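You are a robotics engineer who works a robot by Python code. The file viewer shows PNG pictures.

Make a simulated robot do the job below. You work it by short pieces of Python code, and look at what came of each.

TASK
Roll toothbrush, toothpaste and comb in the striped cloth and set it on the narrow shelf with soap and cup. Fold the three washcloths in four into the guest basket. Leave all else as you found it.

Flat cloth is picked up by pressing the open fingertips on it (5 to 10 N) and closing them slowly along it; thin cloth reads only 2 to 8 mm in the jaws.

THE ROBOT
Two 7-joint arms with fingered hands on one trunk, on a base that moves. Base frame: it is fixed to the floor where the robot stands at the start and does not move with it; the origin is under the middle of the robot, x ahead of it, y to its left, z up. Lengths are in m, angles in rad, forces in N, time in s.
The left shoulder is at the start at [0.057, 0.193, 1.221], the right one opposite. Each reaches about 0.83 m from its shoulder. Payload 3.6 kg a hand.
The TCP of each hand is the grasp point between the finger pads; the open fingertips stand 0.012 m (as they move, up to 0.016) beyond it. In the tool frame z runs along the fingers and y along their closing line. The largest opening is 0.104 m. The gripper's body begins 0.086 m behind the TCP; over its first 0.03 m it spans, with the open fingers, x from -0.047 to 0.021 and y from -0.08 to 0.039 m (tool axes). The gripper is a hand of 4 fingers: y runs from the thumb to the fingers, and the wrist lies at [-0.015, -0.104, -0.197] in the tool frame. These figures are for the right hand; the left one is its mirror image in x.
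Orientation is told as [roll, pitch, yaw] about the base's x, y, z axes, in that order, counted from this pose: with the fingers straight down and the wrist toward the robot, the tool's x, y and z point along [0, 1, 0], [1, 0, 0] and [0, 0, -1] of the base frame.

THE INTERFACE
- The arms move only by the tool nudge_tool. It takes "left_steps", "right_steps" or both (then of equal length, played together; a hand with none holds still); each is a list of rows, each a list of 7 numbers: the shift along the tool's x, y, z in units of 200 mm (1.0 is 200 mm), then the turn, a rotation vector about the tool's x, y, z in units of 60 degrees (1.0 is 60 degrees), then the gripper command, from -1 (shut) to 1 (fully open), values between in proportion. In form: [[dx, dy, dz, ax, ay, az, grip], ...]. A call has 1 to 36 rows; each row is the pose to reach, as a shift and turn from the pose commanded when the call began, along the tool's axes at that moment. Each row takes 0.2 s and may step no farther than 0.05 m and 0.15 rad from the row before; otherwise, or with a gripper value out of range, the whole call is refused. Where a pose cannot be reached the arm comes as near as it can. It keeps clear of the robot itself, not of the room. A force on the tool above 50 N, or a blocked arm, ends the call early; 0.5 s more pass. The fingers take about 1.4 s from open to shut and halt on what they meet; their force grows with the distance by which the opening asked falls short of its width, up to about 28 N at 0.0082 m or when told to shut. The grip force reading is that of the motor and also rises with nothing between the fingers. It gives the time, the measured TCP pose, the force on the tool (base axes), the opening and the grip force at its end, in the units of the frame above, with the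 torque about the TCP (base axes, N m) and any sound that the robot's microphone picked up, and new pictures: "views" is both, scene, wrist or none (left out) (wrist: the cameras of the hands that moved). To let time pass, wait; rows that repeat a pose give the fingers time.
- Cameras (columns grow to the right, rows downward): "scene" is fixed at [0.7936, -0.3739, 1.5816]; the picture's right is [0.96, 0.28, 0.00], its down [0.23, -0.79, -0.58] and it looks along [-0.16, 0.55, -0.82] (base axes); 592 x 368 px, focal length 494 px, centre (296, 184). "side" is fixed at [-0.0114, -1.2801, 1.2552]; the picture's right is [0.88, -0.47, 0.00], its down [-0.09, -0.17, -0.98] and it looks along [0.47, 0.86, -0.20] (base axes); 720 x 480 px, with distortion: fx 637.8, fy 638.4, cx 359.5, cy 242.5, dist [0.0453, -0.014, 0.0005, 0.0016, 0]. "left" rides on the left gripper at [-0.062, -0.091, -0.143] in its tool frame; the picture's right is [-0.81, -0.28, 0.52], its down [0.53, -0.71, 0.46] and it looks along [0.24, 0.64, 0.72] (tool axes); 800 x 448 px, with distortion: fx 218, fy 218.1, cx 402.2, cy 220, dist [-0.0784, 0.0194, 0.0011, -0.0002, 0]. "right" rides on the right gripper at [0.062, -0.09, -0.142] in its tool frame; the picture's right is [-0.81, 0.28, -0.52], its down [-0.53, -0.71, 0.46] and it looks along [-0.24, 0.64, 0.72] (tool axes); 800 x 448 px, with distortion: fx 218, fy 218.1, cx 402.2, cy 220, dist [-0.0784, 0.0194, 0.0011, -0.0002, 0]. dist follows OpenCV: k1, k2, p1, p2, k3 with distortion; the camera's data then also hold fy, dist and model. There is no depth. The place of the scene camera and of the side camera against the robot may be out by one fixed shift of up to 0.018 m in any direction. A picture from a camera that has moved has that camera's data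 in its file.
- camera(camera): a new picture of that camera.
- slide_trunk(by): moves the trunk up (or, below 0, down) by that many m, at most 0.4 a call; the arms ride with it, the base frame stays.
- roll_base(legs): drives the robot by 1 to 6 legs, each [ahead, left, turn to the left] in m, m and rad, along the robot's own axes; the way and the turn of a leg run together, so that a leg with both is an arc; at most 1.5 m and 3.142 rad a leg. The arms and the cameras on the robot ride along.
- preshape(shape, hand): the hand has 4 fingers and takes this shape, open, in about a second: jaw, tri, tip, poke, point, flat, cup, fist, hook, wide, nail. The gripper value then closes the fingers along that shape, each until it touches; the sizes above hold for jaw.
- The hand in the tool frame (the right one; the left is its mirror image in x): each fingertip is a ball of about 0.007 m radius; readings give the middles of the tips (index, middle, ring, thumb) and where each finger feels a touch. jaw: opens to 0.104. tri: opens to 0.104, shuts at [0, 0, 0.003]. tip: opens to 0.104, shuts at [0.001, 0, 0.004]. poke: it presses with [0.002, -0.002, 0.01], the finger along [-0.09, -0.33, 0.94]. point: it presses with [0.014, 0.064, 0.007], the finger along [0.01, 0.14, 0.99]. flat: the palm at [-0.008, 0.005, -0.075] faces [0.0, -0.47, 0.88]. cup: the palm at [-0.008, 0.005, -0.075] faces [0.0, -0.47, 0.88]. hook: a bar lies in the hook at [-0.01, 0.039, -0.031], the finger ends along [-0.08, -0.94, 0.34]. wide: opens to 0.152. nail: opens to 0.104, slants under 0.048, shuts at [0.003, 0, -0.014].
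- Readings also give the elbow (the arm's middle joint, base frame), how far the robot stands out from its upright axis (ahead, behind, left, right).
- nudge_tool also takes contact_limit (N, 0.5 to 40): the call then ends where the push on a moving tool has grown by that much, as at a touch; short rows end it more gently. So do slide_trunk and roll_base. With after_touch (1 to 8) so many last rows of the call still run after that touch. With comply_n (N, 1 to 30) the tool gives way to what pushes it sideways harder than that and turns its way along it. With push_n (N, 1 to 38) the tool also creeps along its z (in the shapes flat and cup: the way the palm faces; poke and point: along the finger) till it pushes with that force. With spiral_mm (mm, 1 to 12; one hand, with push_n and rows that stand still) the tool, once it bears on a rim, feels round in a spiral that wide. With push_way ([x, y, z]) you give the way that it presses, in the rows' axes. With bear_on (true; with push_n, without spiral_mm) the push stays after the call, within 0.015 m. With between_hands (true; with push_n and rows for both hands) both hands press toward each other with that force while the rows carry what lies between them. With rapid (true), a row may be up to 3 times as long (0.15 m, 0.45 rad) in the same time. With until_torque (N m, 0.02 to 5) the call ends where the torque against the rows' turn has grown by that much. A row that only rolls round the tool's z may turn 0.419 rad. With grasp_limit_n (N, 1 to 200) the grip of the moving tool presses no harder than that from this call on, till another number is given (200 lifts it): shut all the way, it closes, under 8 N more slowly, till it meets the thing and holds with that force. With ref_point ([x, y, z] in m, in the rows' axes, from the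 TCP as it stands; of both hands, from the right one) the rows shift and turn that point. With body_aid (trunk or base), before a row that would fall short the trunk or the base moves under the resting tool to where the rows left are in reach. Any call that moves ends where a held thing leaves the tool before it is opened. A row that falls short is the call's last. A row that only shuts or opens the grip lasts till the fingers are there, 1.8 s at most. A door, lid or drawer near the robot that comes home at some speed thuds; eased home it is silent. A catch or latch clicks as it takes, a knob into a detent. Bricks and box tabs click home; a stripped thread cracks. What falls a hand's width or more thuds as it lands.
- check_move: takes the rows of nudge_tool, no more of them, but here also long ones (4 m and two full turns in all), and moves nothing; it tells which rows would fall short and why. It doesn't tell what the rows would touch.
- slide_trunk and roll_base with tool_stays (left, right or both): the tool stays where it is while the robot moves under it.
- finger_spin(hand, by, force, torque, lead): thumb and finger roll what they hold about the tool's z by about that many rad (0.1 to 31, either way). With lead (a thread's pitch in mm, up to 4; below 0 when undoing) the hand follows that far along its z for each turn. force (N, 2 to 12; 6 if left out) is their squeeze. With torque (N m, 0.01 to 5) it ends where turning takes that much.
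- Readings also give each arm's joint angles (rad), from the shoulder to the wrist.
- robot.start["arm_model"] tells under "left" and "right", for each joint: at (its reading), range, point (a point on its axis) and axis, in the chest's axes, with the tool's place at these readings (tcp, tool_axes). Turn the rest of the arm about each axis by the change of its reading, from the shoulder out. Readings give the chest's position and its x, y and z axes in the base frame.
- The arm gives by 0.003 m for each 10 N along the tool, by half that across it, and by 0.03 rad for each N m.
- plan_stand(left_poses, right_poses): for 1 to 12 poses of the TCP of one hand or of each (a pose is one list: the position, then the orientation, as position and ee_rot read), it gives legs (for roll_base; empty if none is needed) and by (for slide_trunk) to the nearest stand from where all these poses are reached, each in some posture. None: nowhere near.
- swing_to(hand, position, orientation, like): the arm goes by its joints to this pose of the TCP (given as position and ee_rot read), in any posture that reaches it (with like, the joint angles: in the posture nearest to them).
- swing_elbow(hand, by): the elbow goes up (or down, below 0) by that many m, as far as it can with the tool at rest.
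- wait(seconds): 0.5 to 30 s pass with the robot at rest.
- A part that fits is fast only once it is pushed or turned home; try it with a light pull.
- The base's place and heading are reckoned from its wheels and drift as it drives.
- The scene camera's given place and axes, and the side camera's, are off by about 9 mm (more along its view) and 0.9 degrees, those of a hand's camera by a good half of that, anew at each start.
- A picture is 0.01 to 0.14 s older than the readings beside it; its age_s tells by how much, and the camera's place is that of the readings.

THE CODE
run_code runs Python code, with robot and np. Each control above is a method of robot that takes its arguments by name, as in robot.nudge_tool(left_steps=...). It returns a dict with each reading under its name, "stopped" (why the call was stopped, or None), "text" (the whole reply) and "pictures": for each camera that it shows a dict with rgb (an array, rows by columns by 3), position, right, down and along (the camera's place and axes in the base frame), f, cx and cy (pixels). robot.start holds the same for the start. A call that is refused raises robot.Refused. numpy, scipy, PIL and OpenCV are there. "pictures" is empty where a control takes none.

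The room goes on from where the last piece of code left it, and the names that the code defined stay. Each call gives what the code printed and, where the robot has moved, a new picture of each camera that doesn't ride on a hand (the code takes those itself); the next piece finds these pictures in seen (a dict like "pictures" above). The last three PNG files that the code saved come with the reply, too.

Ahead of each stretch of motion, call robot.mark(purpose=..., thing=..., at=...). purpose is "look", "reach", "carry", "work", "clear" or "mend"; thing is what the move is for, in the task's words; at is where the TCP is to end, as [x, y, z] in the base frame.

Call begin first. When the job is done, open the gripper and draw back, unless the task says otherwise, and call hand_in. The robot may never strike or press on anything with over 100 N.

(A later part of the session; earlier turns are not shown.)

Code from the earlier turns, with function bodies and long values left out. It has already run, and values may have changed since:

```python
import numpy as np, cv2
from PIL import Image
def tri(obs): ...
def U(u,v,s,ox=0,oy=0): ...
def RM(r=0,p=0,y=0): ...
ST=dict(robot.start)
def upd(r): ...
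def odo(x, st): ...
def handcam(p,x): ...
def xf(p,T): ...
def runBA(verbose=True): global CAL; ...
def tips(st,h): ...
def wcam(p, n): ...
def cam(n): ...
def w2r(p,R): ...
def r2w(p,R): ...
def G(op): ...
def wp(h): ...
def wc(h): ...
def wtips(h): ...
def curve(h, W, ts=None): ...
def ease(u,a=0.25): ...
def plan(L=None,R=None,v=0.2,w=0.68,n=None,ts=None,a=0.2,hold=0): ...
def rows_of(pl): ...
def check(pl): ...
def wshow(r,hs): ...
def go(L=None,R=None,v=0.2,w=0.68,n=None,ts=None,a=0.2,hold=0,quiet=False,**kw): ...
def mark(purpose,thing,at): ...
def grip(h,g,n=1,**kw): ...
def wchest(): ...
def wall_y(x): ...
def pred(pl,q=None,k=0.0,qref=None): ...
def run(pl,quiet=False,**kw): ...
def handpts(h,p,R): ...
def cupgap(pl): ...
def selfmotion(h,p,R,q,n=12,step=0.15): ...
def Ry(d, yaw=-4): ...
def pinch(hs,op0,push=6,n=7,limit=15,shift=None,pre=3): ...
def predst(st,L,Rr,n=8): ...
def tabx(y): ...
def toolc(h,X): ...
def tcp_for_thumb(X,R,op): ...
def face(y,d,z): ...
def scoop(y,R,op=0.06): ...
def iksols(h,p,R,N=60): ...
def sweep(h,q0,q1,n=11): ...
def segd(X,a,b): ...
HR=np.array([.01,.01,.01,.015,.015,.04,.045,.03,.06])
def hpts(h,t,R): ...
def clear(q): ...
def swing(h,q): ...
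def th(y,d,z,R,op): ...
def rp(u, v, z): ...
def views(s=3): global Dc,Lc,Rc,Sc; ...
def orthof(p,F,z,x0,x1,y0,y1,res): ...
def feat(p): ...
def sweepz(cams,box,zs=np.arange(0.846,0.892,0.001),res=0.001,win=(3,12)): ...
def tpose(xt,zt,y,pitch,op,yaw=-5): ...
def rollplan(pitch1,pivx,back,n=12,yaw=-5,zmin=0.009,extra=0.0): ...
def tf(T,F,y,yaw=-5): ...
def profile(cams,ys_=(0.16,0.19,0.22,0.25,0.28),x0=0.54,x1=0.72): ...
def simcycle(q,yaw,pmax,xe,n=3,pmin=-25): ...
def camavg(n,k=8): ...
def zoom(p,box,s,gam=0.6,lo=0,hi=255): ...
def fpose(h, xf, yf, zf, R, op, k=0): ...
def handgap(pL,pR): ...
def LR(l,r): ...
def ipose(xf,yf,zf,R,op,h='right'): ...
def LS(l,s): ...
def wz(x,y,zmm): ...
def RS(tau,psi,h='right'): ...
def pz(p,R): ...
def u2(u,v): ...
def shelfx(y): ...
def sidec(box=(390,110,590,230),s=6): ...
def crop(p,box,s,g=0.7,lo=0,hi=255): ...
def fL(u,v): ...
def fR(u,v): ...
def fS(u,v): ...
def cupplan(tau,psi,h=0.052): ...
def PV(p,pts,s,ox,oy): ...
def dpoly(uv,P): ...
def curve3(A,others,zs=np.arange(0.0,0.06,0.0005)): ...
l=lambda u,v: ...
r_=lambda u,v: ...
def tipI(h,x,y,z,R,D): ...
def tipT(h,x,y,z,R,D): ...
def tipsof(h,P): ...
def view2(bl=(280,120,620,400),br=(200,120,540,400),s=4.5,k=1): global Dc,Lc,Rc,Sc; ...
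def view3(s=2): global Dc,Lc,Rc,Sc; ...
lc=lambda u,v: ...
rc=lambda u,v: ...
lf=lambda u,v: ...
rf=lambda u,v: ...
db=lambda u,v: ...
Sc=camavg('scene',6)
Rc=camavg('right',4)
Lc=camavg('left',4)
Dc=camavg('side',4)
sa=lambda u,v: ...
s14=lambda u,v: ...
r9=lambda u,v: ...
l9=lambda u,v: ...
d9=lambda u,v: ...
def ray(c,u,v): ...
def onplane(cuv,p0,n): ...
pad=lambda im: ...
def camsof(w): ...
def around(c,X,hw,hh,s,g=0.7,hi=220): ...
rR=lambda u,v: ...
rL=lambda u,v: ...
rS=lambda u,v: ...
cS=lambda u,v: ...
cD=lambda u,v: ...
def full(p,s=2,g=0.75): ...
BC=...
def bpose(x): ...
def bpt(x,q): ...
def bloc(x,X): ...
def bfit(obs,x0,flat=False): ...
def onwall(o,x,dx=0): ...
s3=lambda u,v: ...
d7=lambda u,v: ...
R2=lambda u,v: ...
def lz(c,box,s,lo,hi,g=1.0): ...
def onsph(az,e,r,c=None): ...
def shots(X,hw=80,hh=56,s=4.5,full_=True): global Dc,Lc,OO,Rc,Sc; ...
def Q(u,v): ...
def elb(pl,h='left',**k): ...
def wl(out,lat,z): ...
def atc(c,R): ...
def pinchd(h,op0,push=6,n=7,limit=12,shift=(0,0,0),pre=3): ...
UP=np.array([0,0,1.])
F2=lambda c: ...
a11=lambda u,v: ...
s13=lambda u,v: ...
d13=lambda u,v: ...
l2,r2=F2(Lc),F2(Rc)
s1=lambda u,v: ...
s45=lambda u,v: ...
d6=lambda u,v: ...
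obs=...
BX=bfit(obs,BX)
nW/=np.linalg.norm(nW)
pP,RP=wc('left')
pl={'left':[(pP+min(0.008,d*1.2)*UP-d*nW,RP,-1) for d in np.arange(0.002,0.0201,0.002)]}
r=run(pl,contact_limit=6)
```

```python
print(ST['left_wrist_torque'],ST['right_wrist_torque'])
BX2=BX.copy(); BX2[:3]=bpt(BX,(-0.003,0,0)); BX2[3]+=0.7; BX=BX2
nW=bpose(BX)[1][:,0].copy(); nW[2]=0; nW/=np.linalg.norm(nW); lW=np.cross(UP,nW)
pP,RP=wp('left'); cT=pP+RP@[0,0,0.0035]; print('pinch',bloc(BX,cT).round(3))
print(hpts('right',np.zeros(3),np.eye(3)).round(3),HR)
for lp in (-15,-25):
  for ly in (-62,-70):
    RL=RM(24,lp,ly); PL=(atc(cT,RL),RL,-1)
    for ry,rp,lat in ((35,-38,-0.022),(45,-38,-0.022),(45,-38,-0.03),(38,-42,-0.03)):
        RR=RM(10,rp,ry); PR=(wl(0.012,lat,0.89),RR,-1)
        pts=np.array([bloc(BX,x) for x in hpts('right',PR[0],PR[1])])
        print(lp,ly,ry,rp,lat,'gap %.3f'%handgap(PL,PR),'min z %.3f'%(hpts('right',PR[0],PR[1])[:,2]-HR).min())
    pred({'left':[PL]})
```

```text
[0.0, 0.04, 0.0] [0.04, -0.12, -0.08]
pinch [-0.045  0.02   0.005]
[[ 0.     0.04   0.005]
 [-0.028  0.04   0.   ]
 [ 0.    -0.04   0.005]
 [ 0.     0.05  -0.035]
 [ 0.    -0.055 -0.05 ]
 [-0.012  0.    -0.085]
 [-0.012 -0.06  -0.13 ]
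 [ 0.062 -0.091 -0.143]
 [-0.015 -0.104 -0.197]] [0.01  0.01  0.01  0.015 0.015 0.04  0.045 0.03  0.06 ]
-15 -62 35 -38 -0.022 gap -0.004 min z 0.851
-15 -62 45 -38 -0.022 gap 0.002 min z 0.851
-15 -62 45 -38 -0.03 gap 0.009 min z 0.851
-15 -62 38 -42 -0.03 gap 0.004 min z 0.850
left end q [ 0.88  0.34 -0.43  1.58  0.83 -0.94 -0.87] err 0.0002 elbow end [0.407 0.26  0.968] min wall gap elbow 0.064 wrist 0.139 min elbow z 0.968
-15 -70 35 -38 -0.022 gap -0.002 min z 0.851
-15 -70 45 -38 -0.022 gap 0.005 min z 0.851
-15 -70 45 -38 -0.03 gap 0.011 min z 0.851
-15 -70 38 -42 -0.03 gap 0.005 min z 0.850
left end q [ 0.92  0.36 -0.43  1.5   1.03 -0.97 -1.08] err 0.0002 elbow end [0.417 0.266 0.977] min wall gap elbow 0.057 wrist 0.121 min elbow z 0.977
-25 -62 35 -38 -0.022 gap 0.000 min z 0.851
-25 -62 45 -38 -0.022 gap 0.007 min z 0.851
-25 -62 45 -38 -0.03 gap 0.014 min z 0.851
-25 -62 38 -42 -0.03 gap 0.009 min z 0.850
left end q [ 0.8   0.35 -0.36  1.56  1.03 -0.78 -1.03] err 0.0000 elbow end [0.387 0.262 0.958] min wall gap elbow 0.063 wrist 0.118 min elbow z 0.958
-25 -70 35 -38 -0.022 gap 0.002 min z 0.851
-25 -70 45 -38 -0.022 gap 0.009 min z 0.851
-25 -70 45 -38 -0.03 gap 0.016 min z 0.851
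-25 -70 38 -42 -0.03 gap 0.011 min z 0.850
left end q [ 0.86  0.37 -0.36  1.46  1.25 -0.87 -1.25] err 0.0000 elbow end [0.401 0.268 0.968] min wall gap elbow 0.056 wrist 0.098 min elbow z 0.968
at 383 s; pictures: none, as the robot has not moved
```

```python
RL=RM(24,-22,-66); PL=(atc(cT+0.003*nW-0.002*UP,RL),RL,-1)
RR=RM(12,-38,42); PR=(wl(0.014,-0.028,0.888),RR,-1); PM=(wl(0.028,-0.05,0.892),RM(10,-35,43),-1)
pl=plan(L=[PL],R=[PM,PR],v=0.05,w=0.35)
print(len(pl['left']),[round(float(handgap(a,b)),3) for a,b in zip(pl['left'],pl['right'])]); pred(pl)
mark('mend','hold the basket back',PR[0])
r=run(pl); print([bloc(BX,t).round(3) for t in wtips('right')]); shots([0.84,0.08,0.87])
```

```text
8 [0.031, 0.023, 0.017, 0.015, 0.013, 0.012, 0.013, 0.011]
left end q [ 0.85  0.35 -0.37  1.51  1.08 -0.86 -1.1 ] err 0.0001 elbow end [0.4   0.263 0.965] min wall gap elbow 0.059 wrist 0.112 min elbow z 0.965
right end q [ 1.37  0.42 -1.34  1.15 -0.48  0.11  1.7 ] err 0.0002 elbow end [ 0.529 -0.314  1.058] min wall gap elbow 0.630 wrist 0.443 min elbow z 1.058
t 384.7 stopped: None
  l [0.8083 0.0733 0.8764] rpy [ 24.3 -21.8 -66.2] F [0.9, -0.6, -1.3] op 0.0067 gf 21.7 elb [0.402 0.267 0.964] q [ 0.86  0.35 -0.38  1.51  1.07 -0.86 -1.1 ]
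  r [0.8498 0.0357 0.8903] rpy [ 11.5 -38.4  41.2] F [-0.5, -0.3, -0.3] op 0.0003 gf 3.6 elb [ 0.523 -0.323  1.056] q [ 1.36  0.44 -1.34  1.2  -0.49  0.07  1.7 ]
  | right_touch: [-, -, [-0.033, 0.0244, -0.0308], -]
  | left joints allow a turn about the tool's z of: [3.84, -1.047]
  | right joints allow a turn about the tool's z of: [2.967, -1.047]
[array([-0.013, -0.025,  0.025]), array([-0.049, -0.059,  0.06 ]), array([-0.046, -0.078,  0.062]), array([-0.023, -0.031,  0.014])]
at 385 s; pictures: scene, side, c.png, a.png, b.png
```

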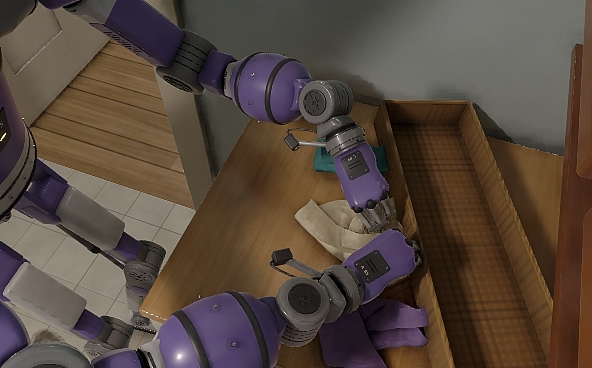

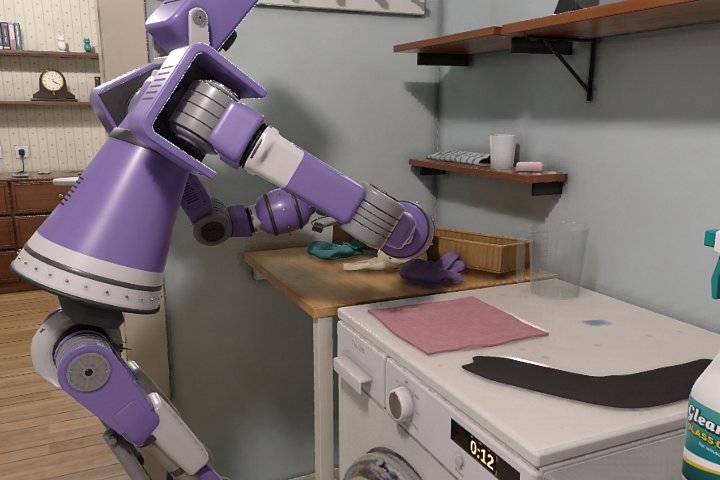

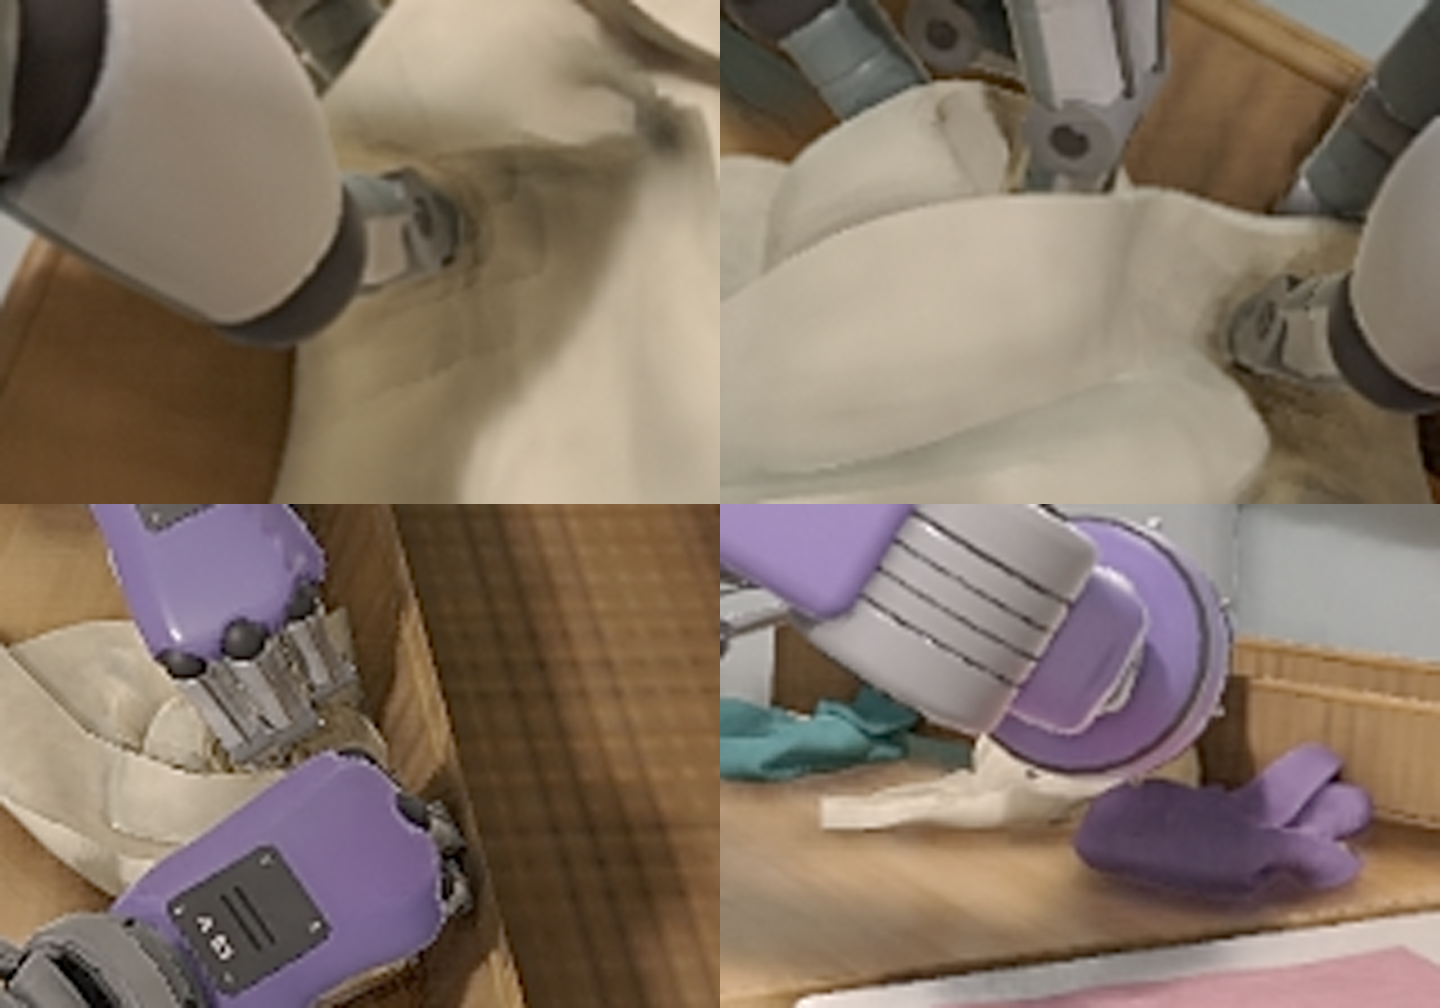

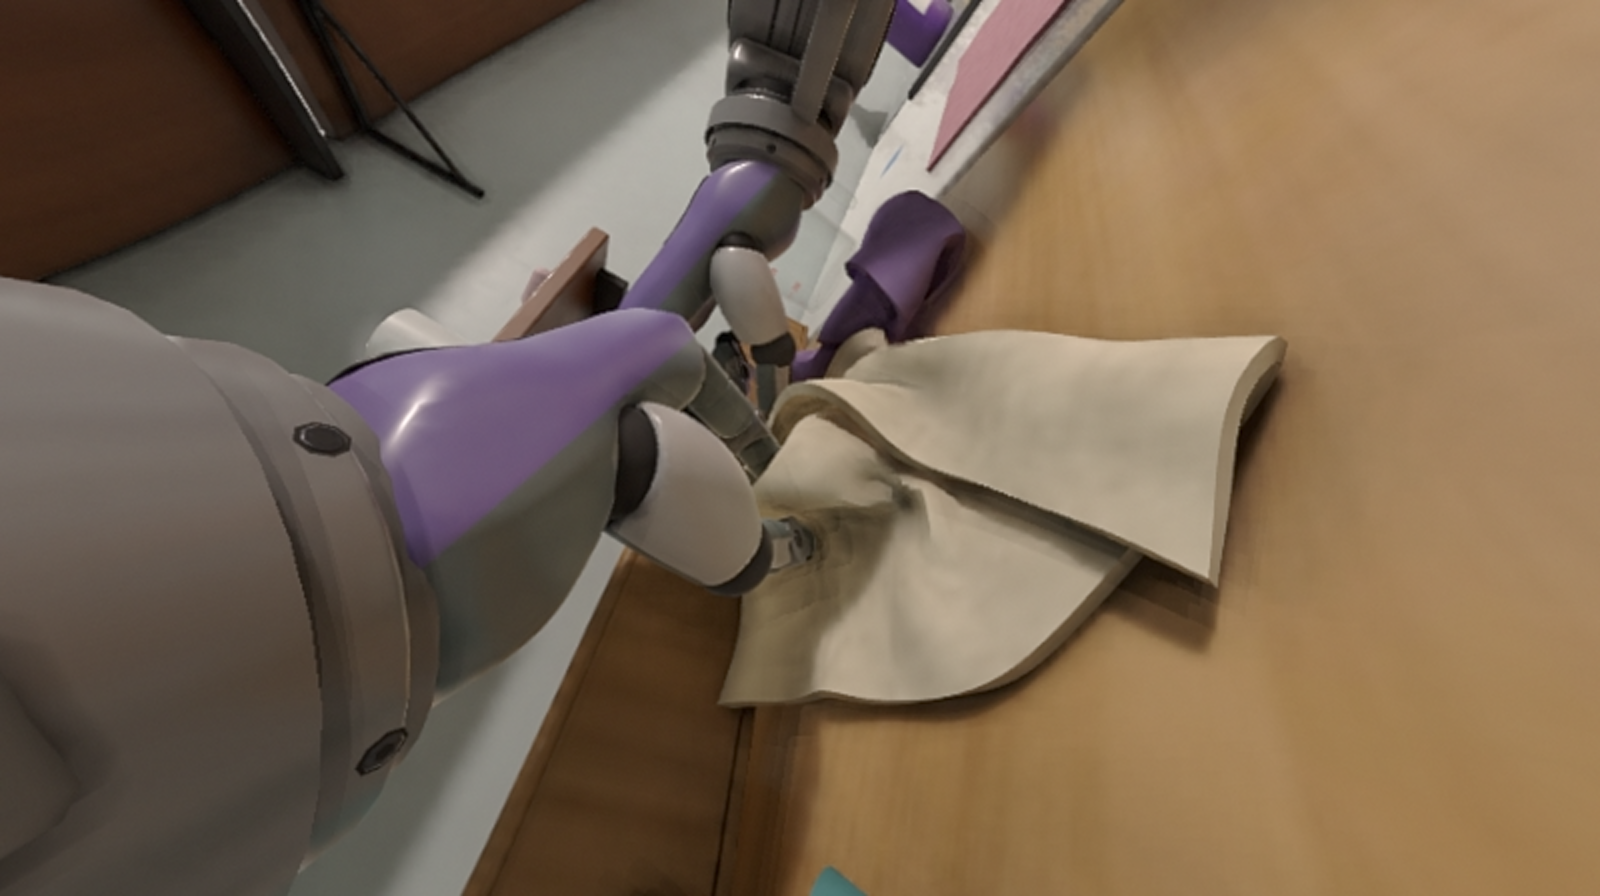

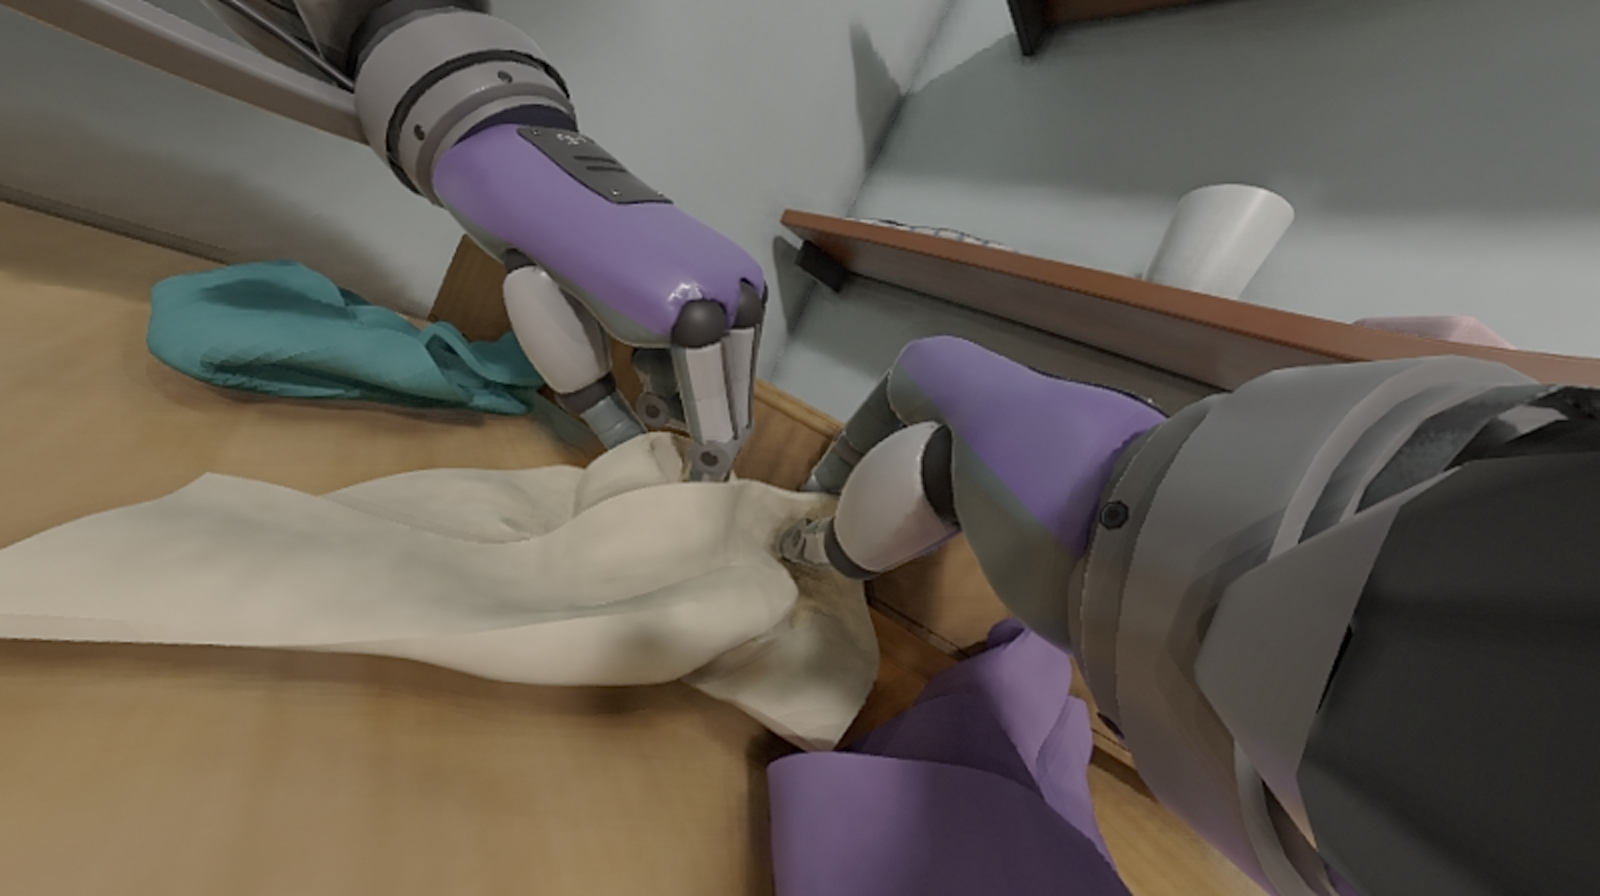

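```python
RR=RM(14,-43,33); PR=(wl(0.010,-0.026,0.888),RR,-1); print(handgap(PL,PR))
r=go(R=[PR],v=0.04,w=0.3)
pP,RP=wc('left')
pl={'left':[(pP-d*nW-min(0.004,d)*UP,RP,-1) for d in np.arange(0.002,0.0361,0.002)]}
mark('mend','draw the cream washcloth out of the basket wall',pl['left'][-1][0])
r=run(pl,contact_limit=16,grasp_limit_n=28); wshow(r,['right']); print((wp('left')[0]-pP).round(4),ST['left_wrist_torque']); shots([0.84,0.08,0.87])
```

```text
0.004341623068910026
t 385.9 stopped: None
  r [0.8525 0.0406 0.886 ] rpy [ 13.7 -43.6  32.2] F [-4.0, -1.3, 1.8] op 0.0003 gf 8.5 elb [ 0.495 -0.304  1.011] q [ 1.16  0.38 -1.08  1.23 -0.58 -0.02  1.58]
  | right_touch: [[-0.0027, 0.0068, 0.011], -, -, -]
  | right joints allow a turn about the tool's z of: [3.316, -1.396]
t 390.3 stopped: stopped in row 18 (left hand): the force on the tool changed by as much as was asked; the commanded pose now lies on the row's line, as far along as the tool got
  l [0.785  0.0649 0.8699] rpy [ 24.2 -22.1 -65.6] F [5.8, 3.0, -1.4] op 0.0028 gf 27.7 elb [0.38  0.265 0.954] q [ 0.78  0.36 -0.37  1.62  1.02 -0.85 -1.03]
  | right_touch: [[-0.0035, 0.0041, 0.0101], -, -, -]
  | left joints allow a turn about the tool's z of: [4.014, -1.047]
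  | stopped in row 18 (left hand): the force on the tool changed by as much as was asked; the commanded pose now lies on the row's line, as far along as the tool got
t 390.3 stopped: stopped in row 18 (left hand): the force on the tool changed by as much as was asked; the commanded pose now lies on the row's line, as far along as the tool got
  r [0.8471 0.0396 0.8878] rpy [ 13.9 -43.5  32.3] F [-7.4, -3.1, 1.0] op 0.0003 gf 8.9 elb [ 0.494 -0.308  1.013] q [ 1.16  0.4  -1.1   1.26 -0.56 -0.04  1.59]
  | right_touch: [[-0.0035, 0.0041, 0.0101], -, -, -]
  | left joints allow a turn about the tool's z of: [4.014, -1.047]
  | stopped in row 18 (left hand): the force on the tool changed by as much as was asked; the commanded pose now lies on the row's line, as far along as the tool got
[-0.0222 -0.0082 -0.0048] [-0.03, 0.11, 0.14]
at 390 s; pictures: scene, side, c.png, a.png, b.png
```

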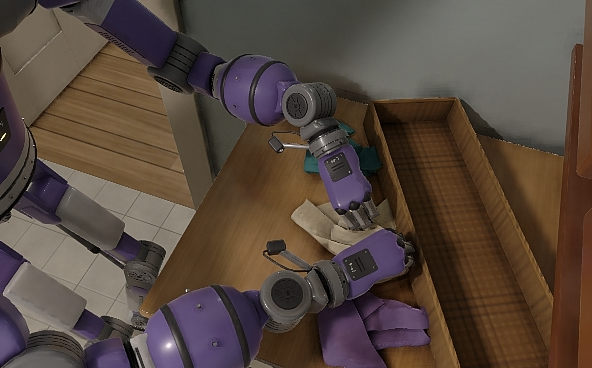

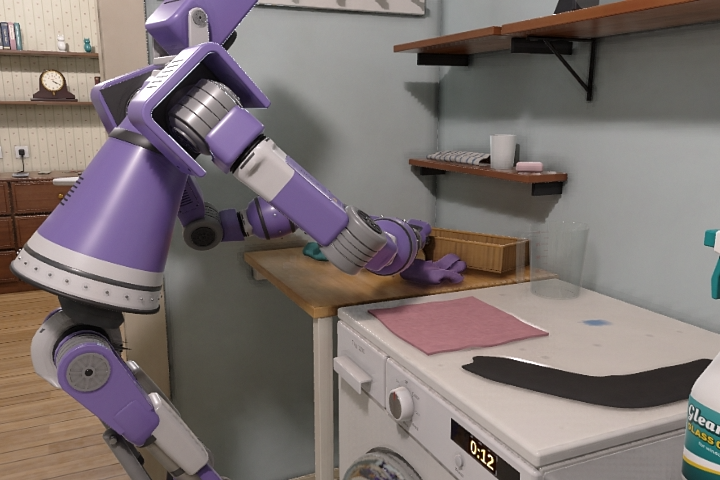

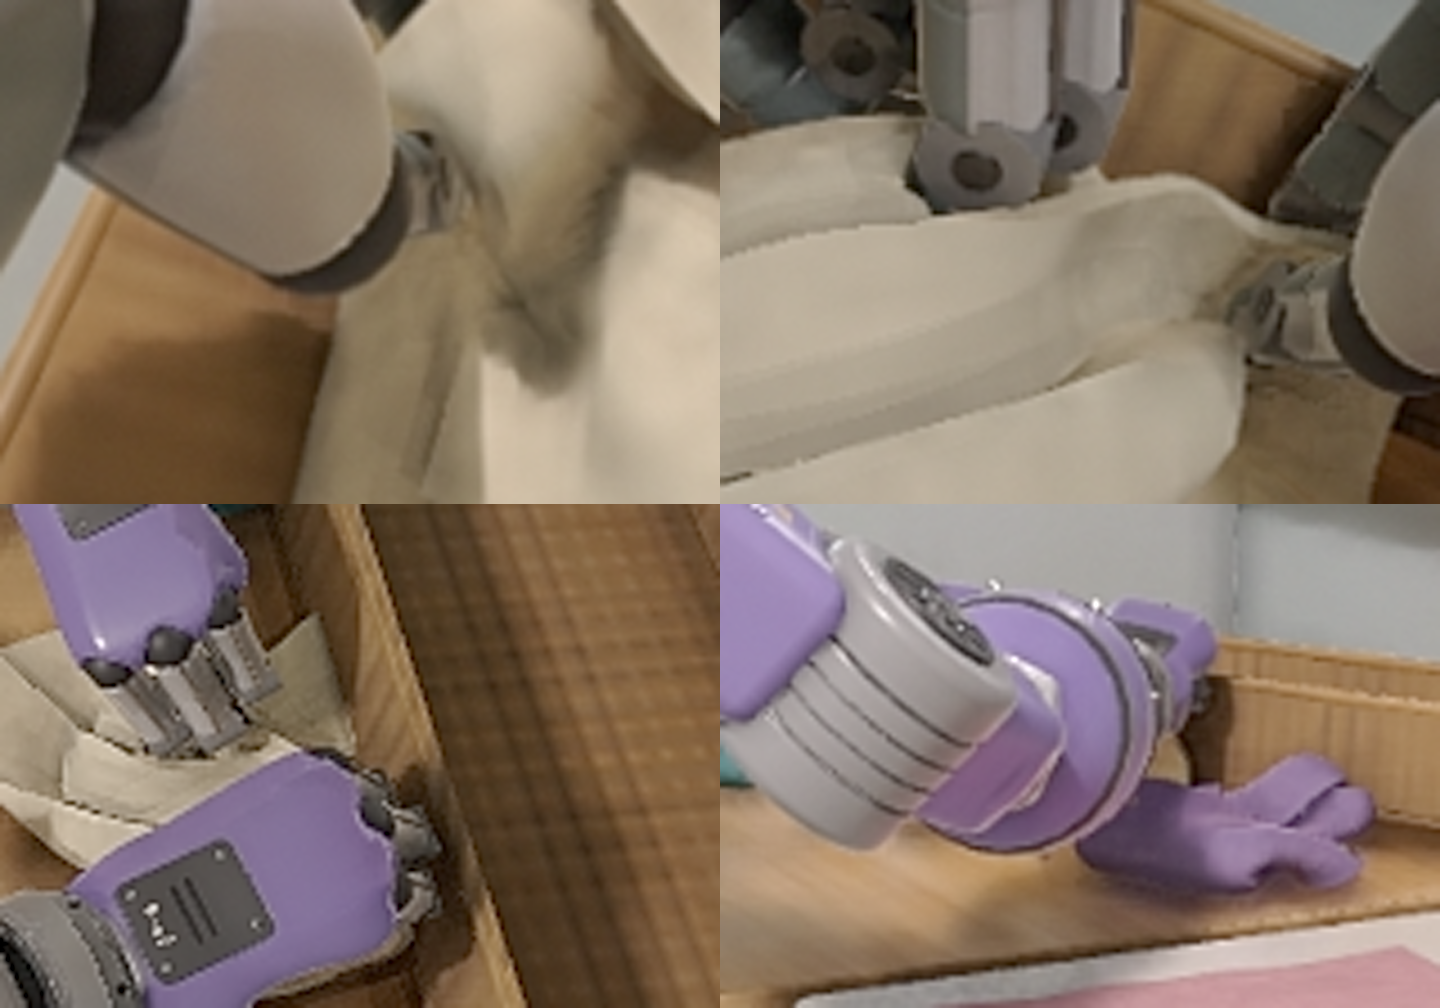

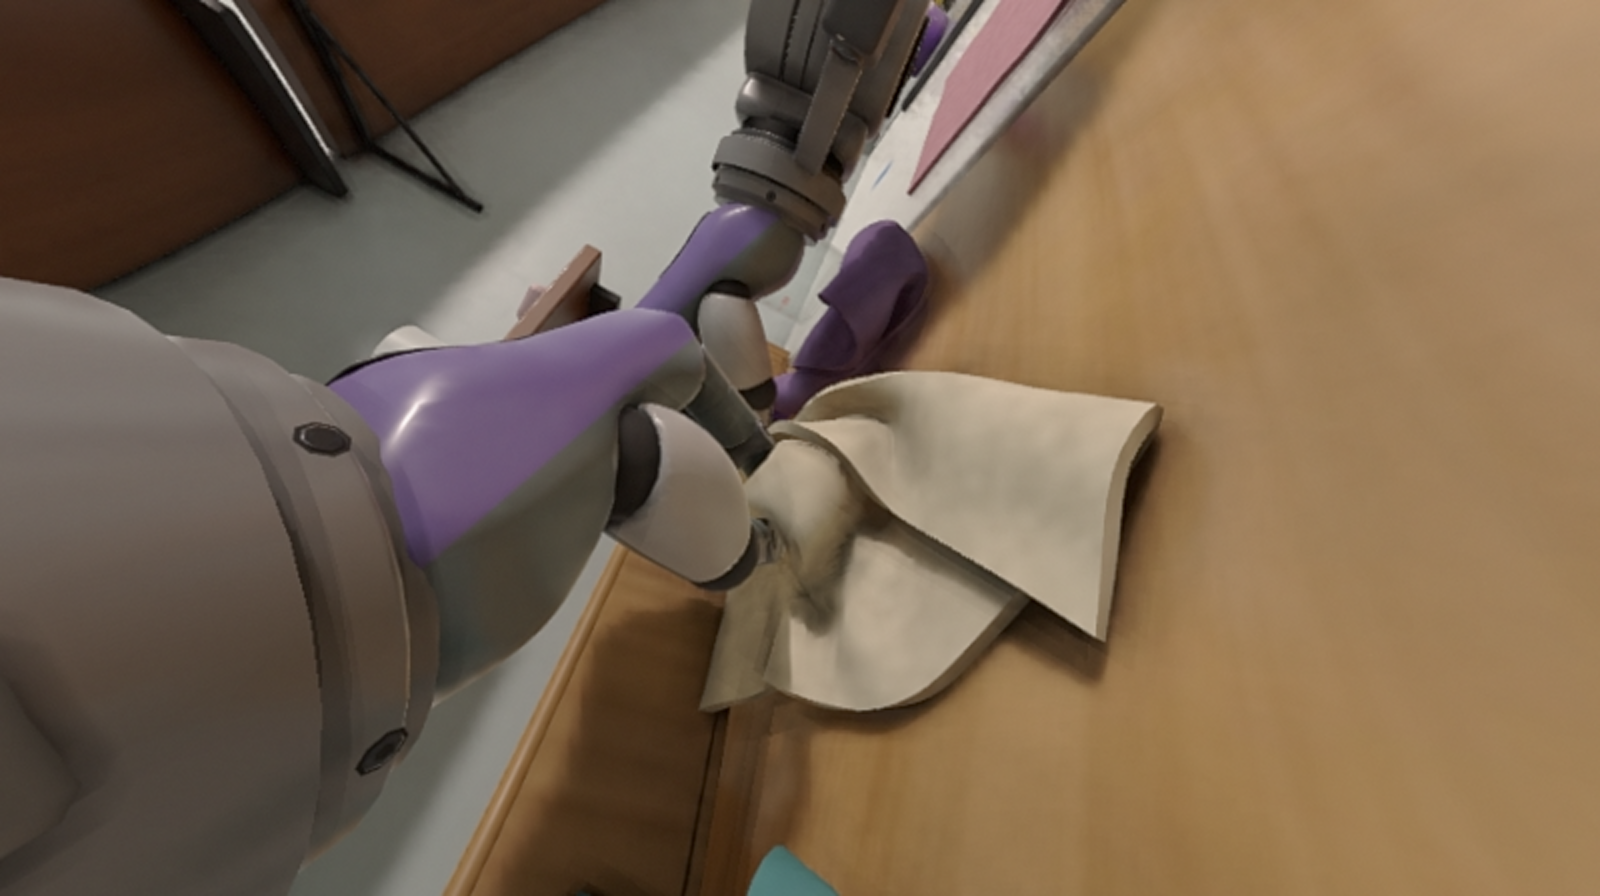

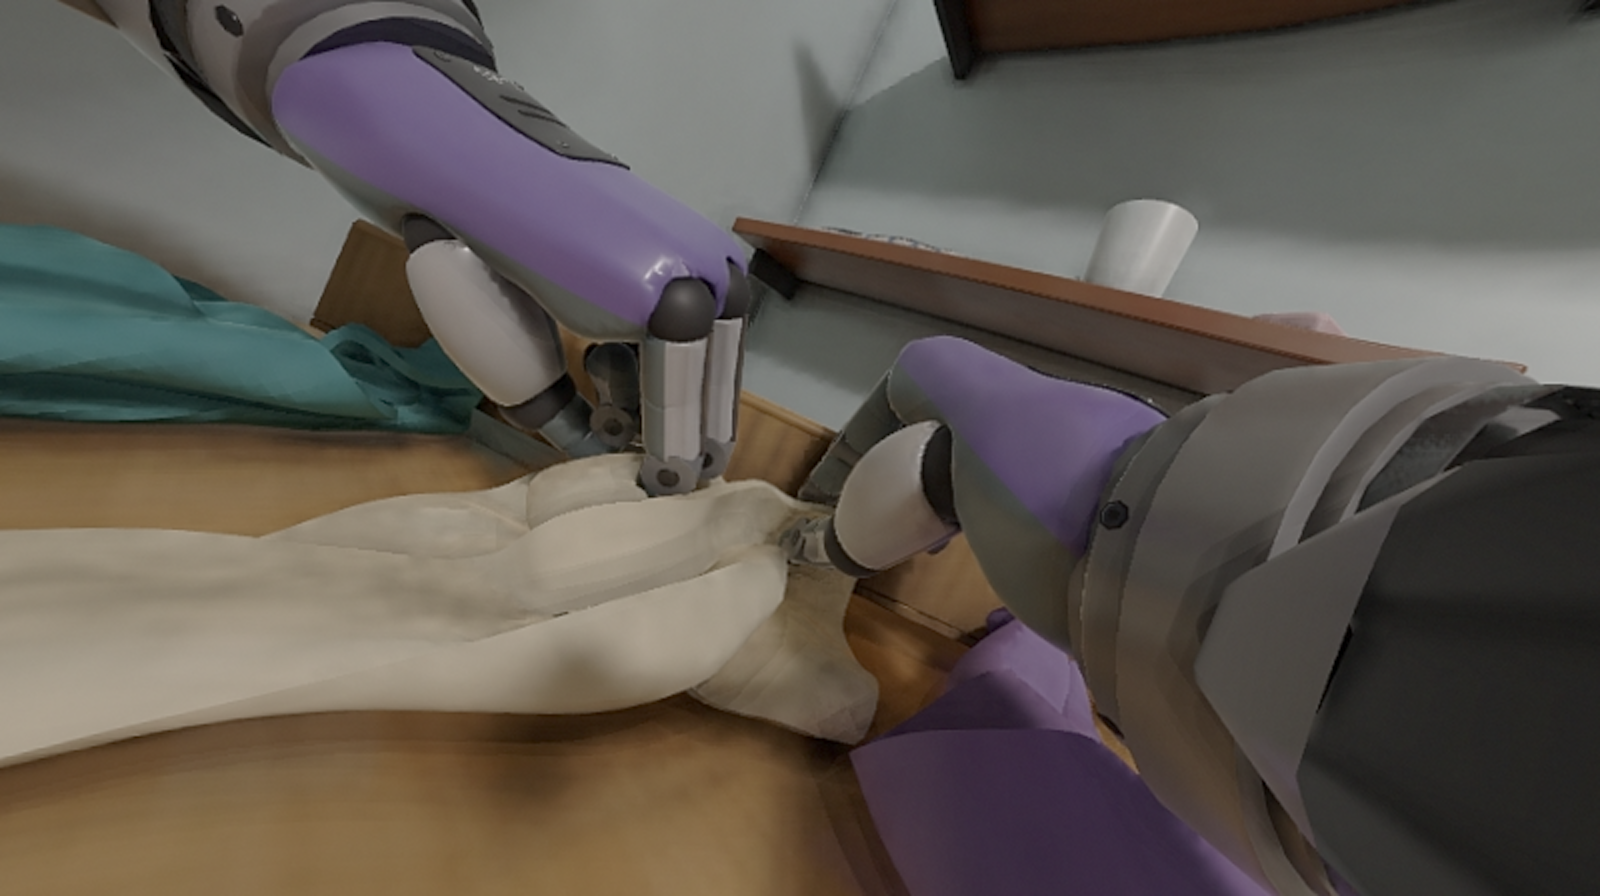

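```python
La=camavg('left',8); Ra=camavg('right',8); Sa=camavg('scene',10); Da=camavg('side',6)
Image.fromarray(lz(La,(325,260,445,380),10,10,170,0.8)).save('a.png')
Image.fromarray(lz(Sa,(340,180,420,260),14,10,170,0.8)).save('b.png')
Image.fromarray(lz(Sa,(280,80,580,368),4.5,0,200,0.8)).save('c.png')
```

```text
at 390 s; pictures: a.png, b.png, c.png
```

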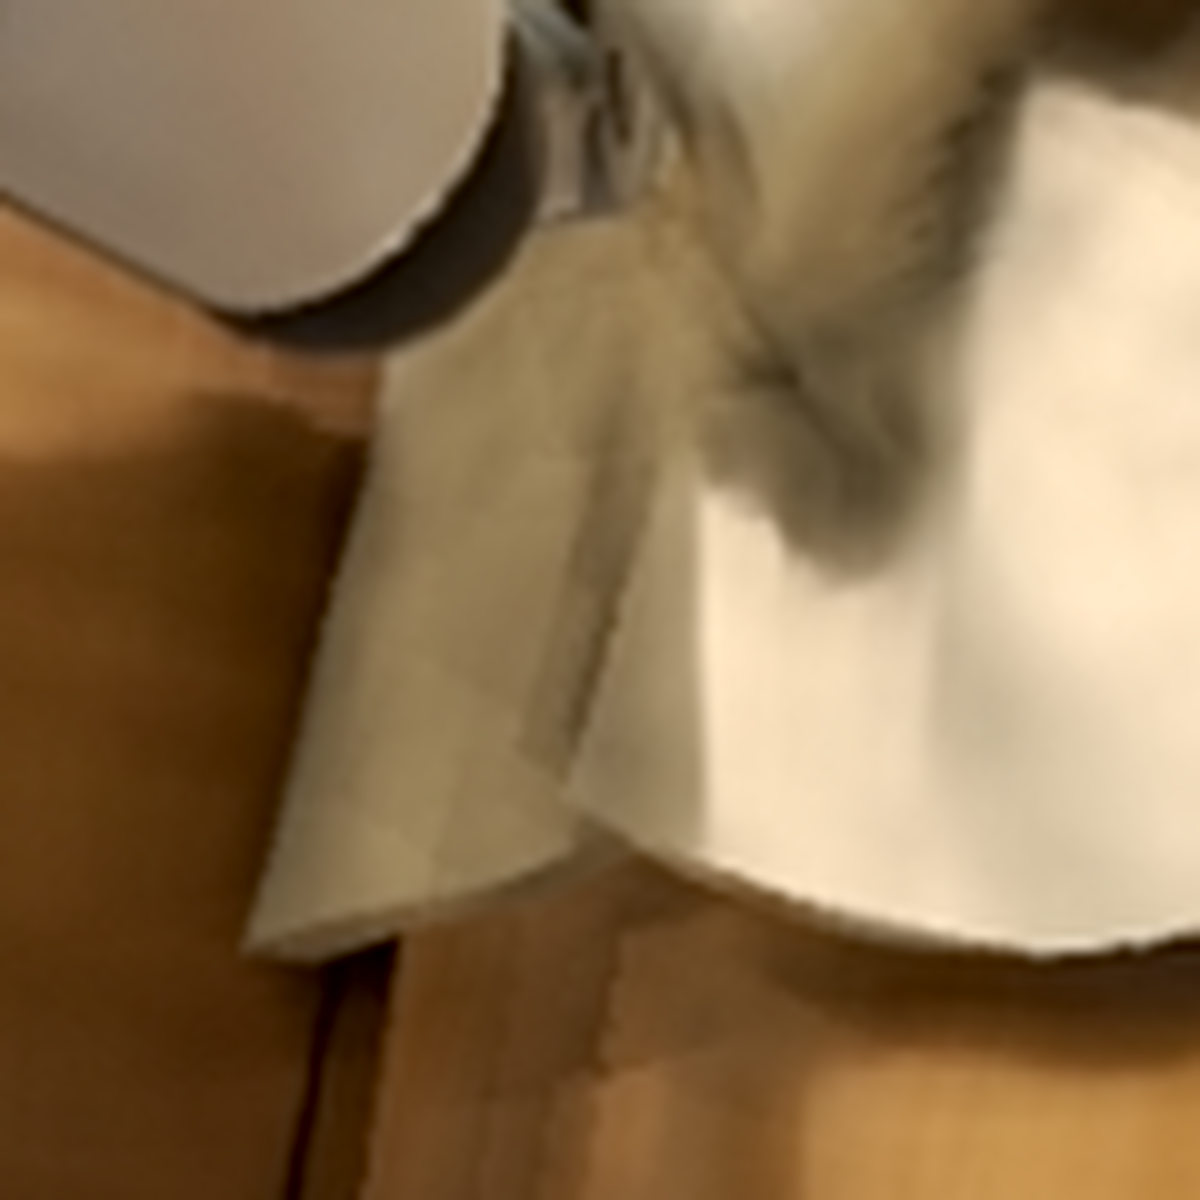

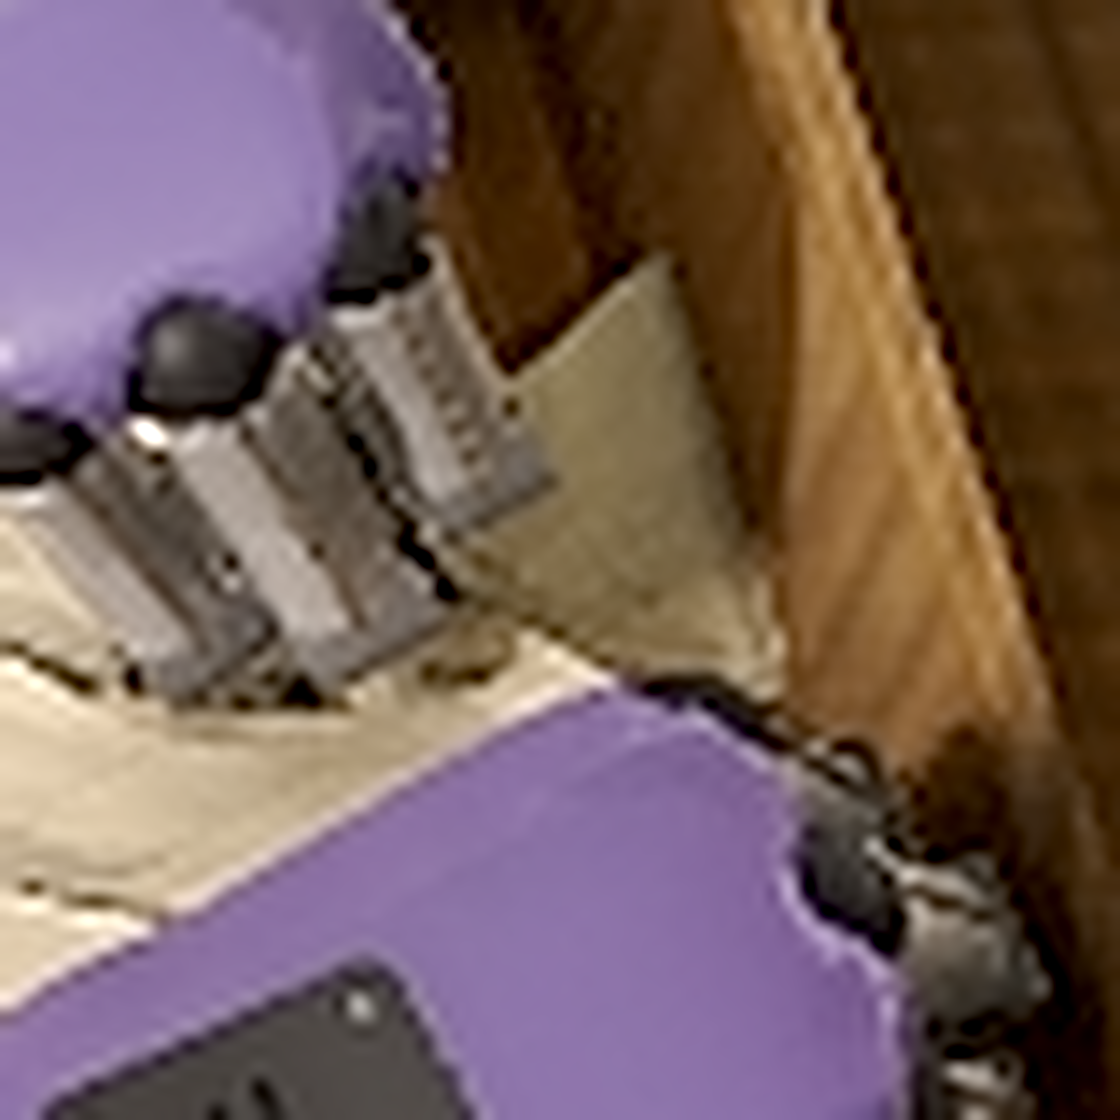

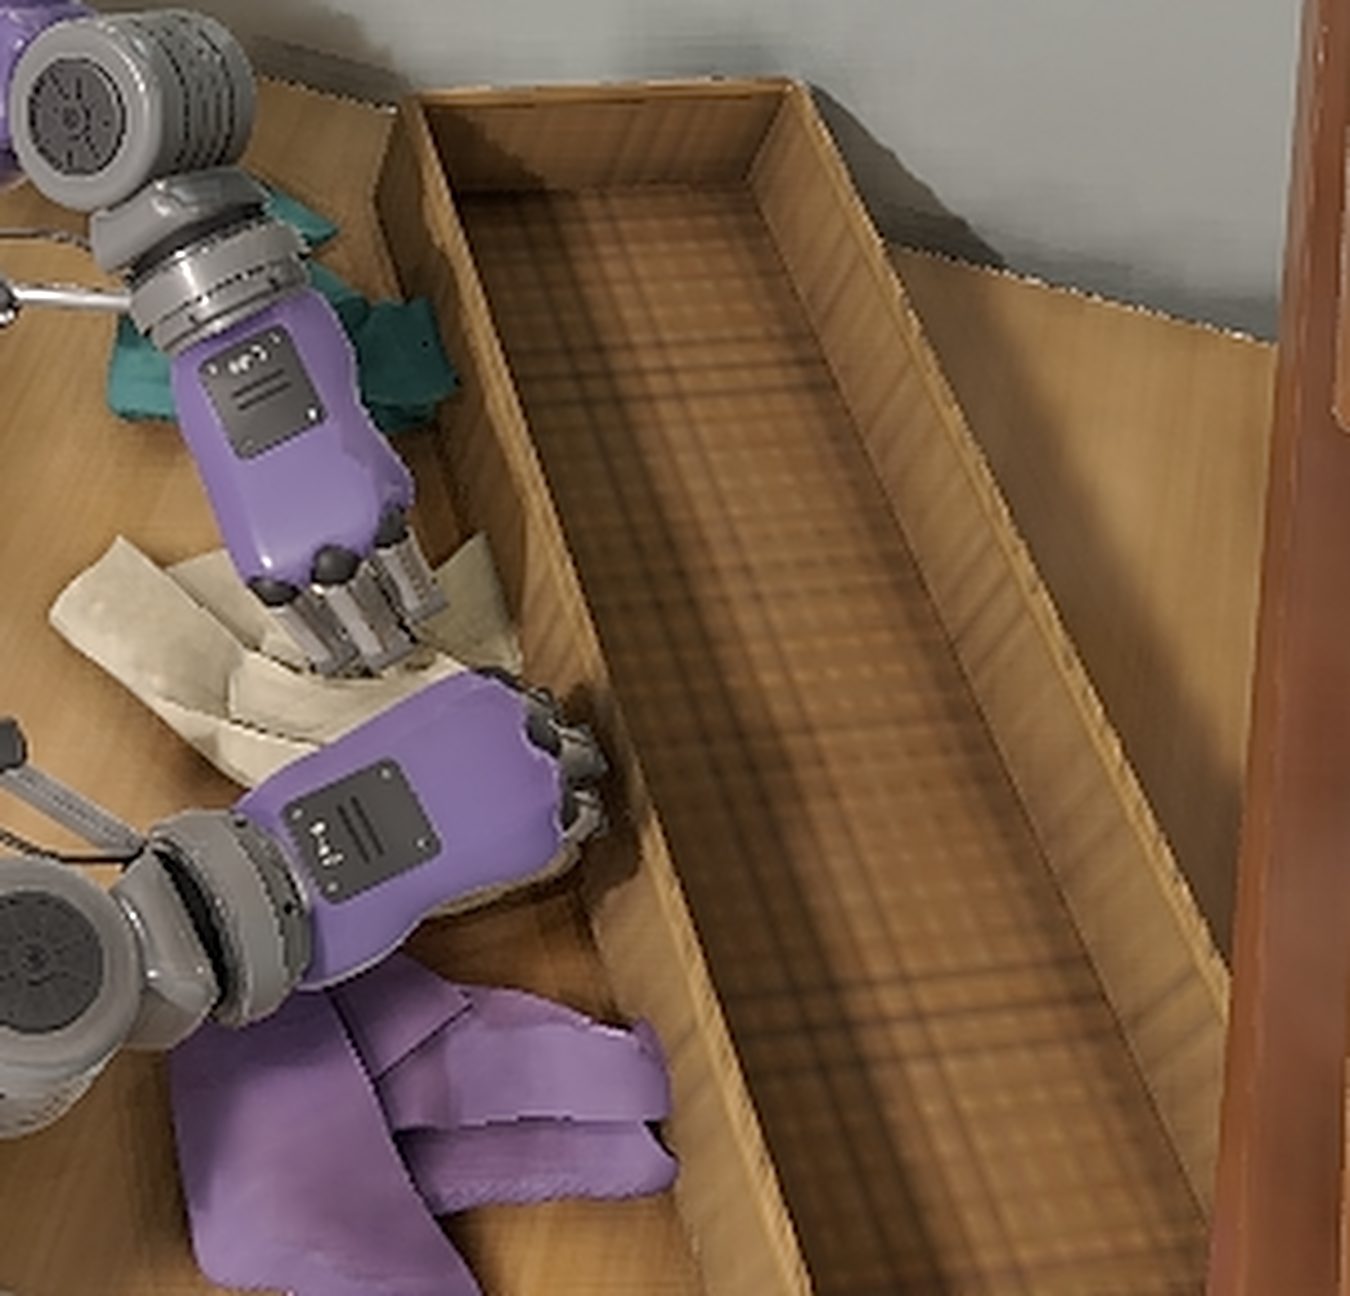

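```python
pP,RP=wc('left')
pl={'left':[(pP+d*UP+max(0,d-0.02)*0.25*nW,RP,-1) for d in np.arange(0.004,0.0521,0.004)]}
mark('mend','draw the cream washcloth out of the basket wall',pl['left'][-1][0])
r=run(pl,contact_limit=10); wshow(r,['right']); print((wp('left')[0]-pP).round(4),ST['left_wrist_torque']); shots([0.83,0.08,0.88])
```

```text
t 393.2 stopped: stopped in row 12 (left hand): the force on the tool changed by as much as was asked; the commanded pose now lies on the row's line, as far along as the tool got
  l [0.7911 0.0693 0.9045] rpy [ 23.3 -21.5 -65. ] F [4.9, 2.6, -3.9] op 0.0024 gf 27.7 elb [0.394 0.27  0.965] q [ 0.84  0.38 -0.37  1.66  0.99 -0.93 -0.94]
  | right_touch: [[-0.0028, 0.0049, 0.011], -, -, -]
  | left joints allow a turn about the tool's z of: [4.014, -1.047]
  | stopped in row 12 (left hand): the force on the tool changed by as much as was asked; the commanded pose now lies on the row's line, as far along as the tool got
t 393.2 stopped: stopped in row 12 (left hand): the force on the tool changed by as much as was asked; the commanded pose now lies on the row's line, as far along as the tool got
  r [0.8438 0.0389 0.8934] rpy [ 14.1 -43.8  32.3] F [-6.4, -3.5, 3.5] op 0.0003 gf 4.6 elb [ 0.497 -0.317  1.011] q [ 1.16  0.41 -1.1   1.29 -0.56 -0.05  1.59]
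  | right_touch: [[-0.0028, 0.0049, 0.011], -, -, -]
  | left joints allow a turn about the tool's z of: [4.014, -1.047]
  | stopped in row 12 (left hand): the force on the tool changed by as much as was asked; the commanded pose now lies on the row's line, as far along as the tool got
[0.0061 0.0044 0.0346] [0.01, 0.11, 0.05]
at 393 s; pictures: scene, side, c.png, a.png, b.png
```

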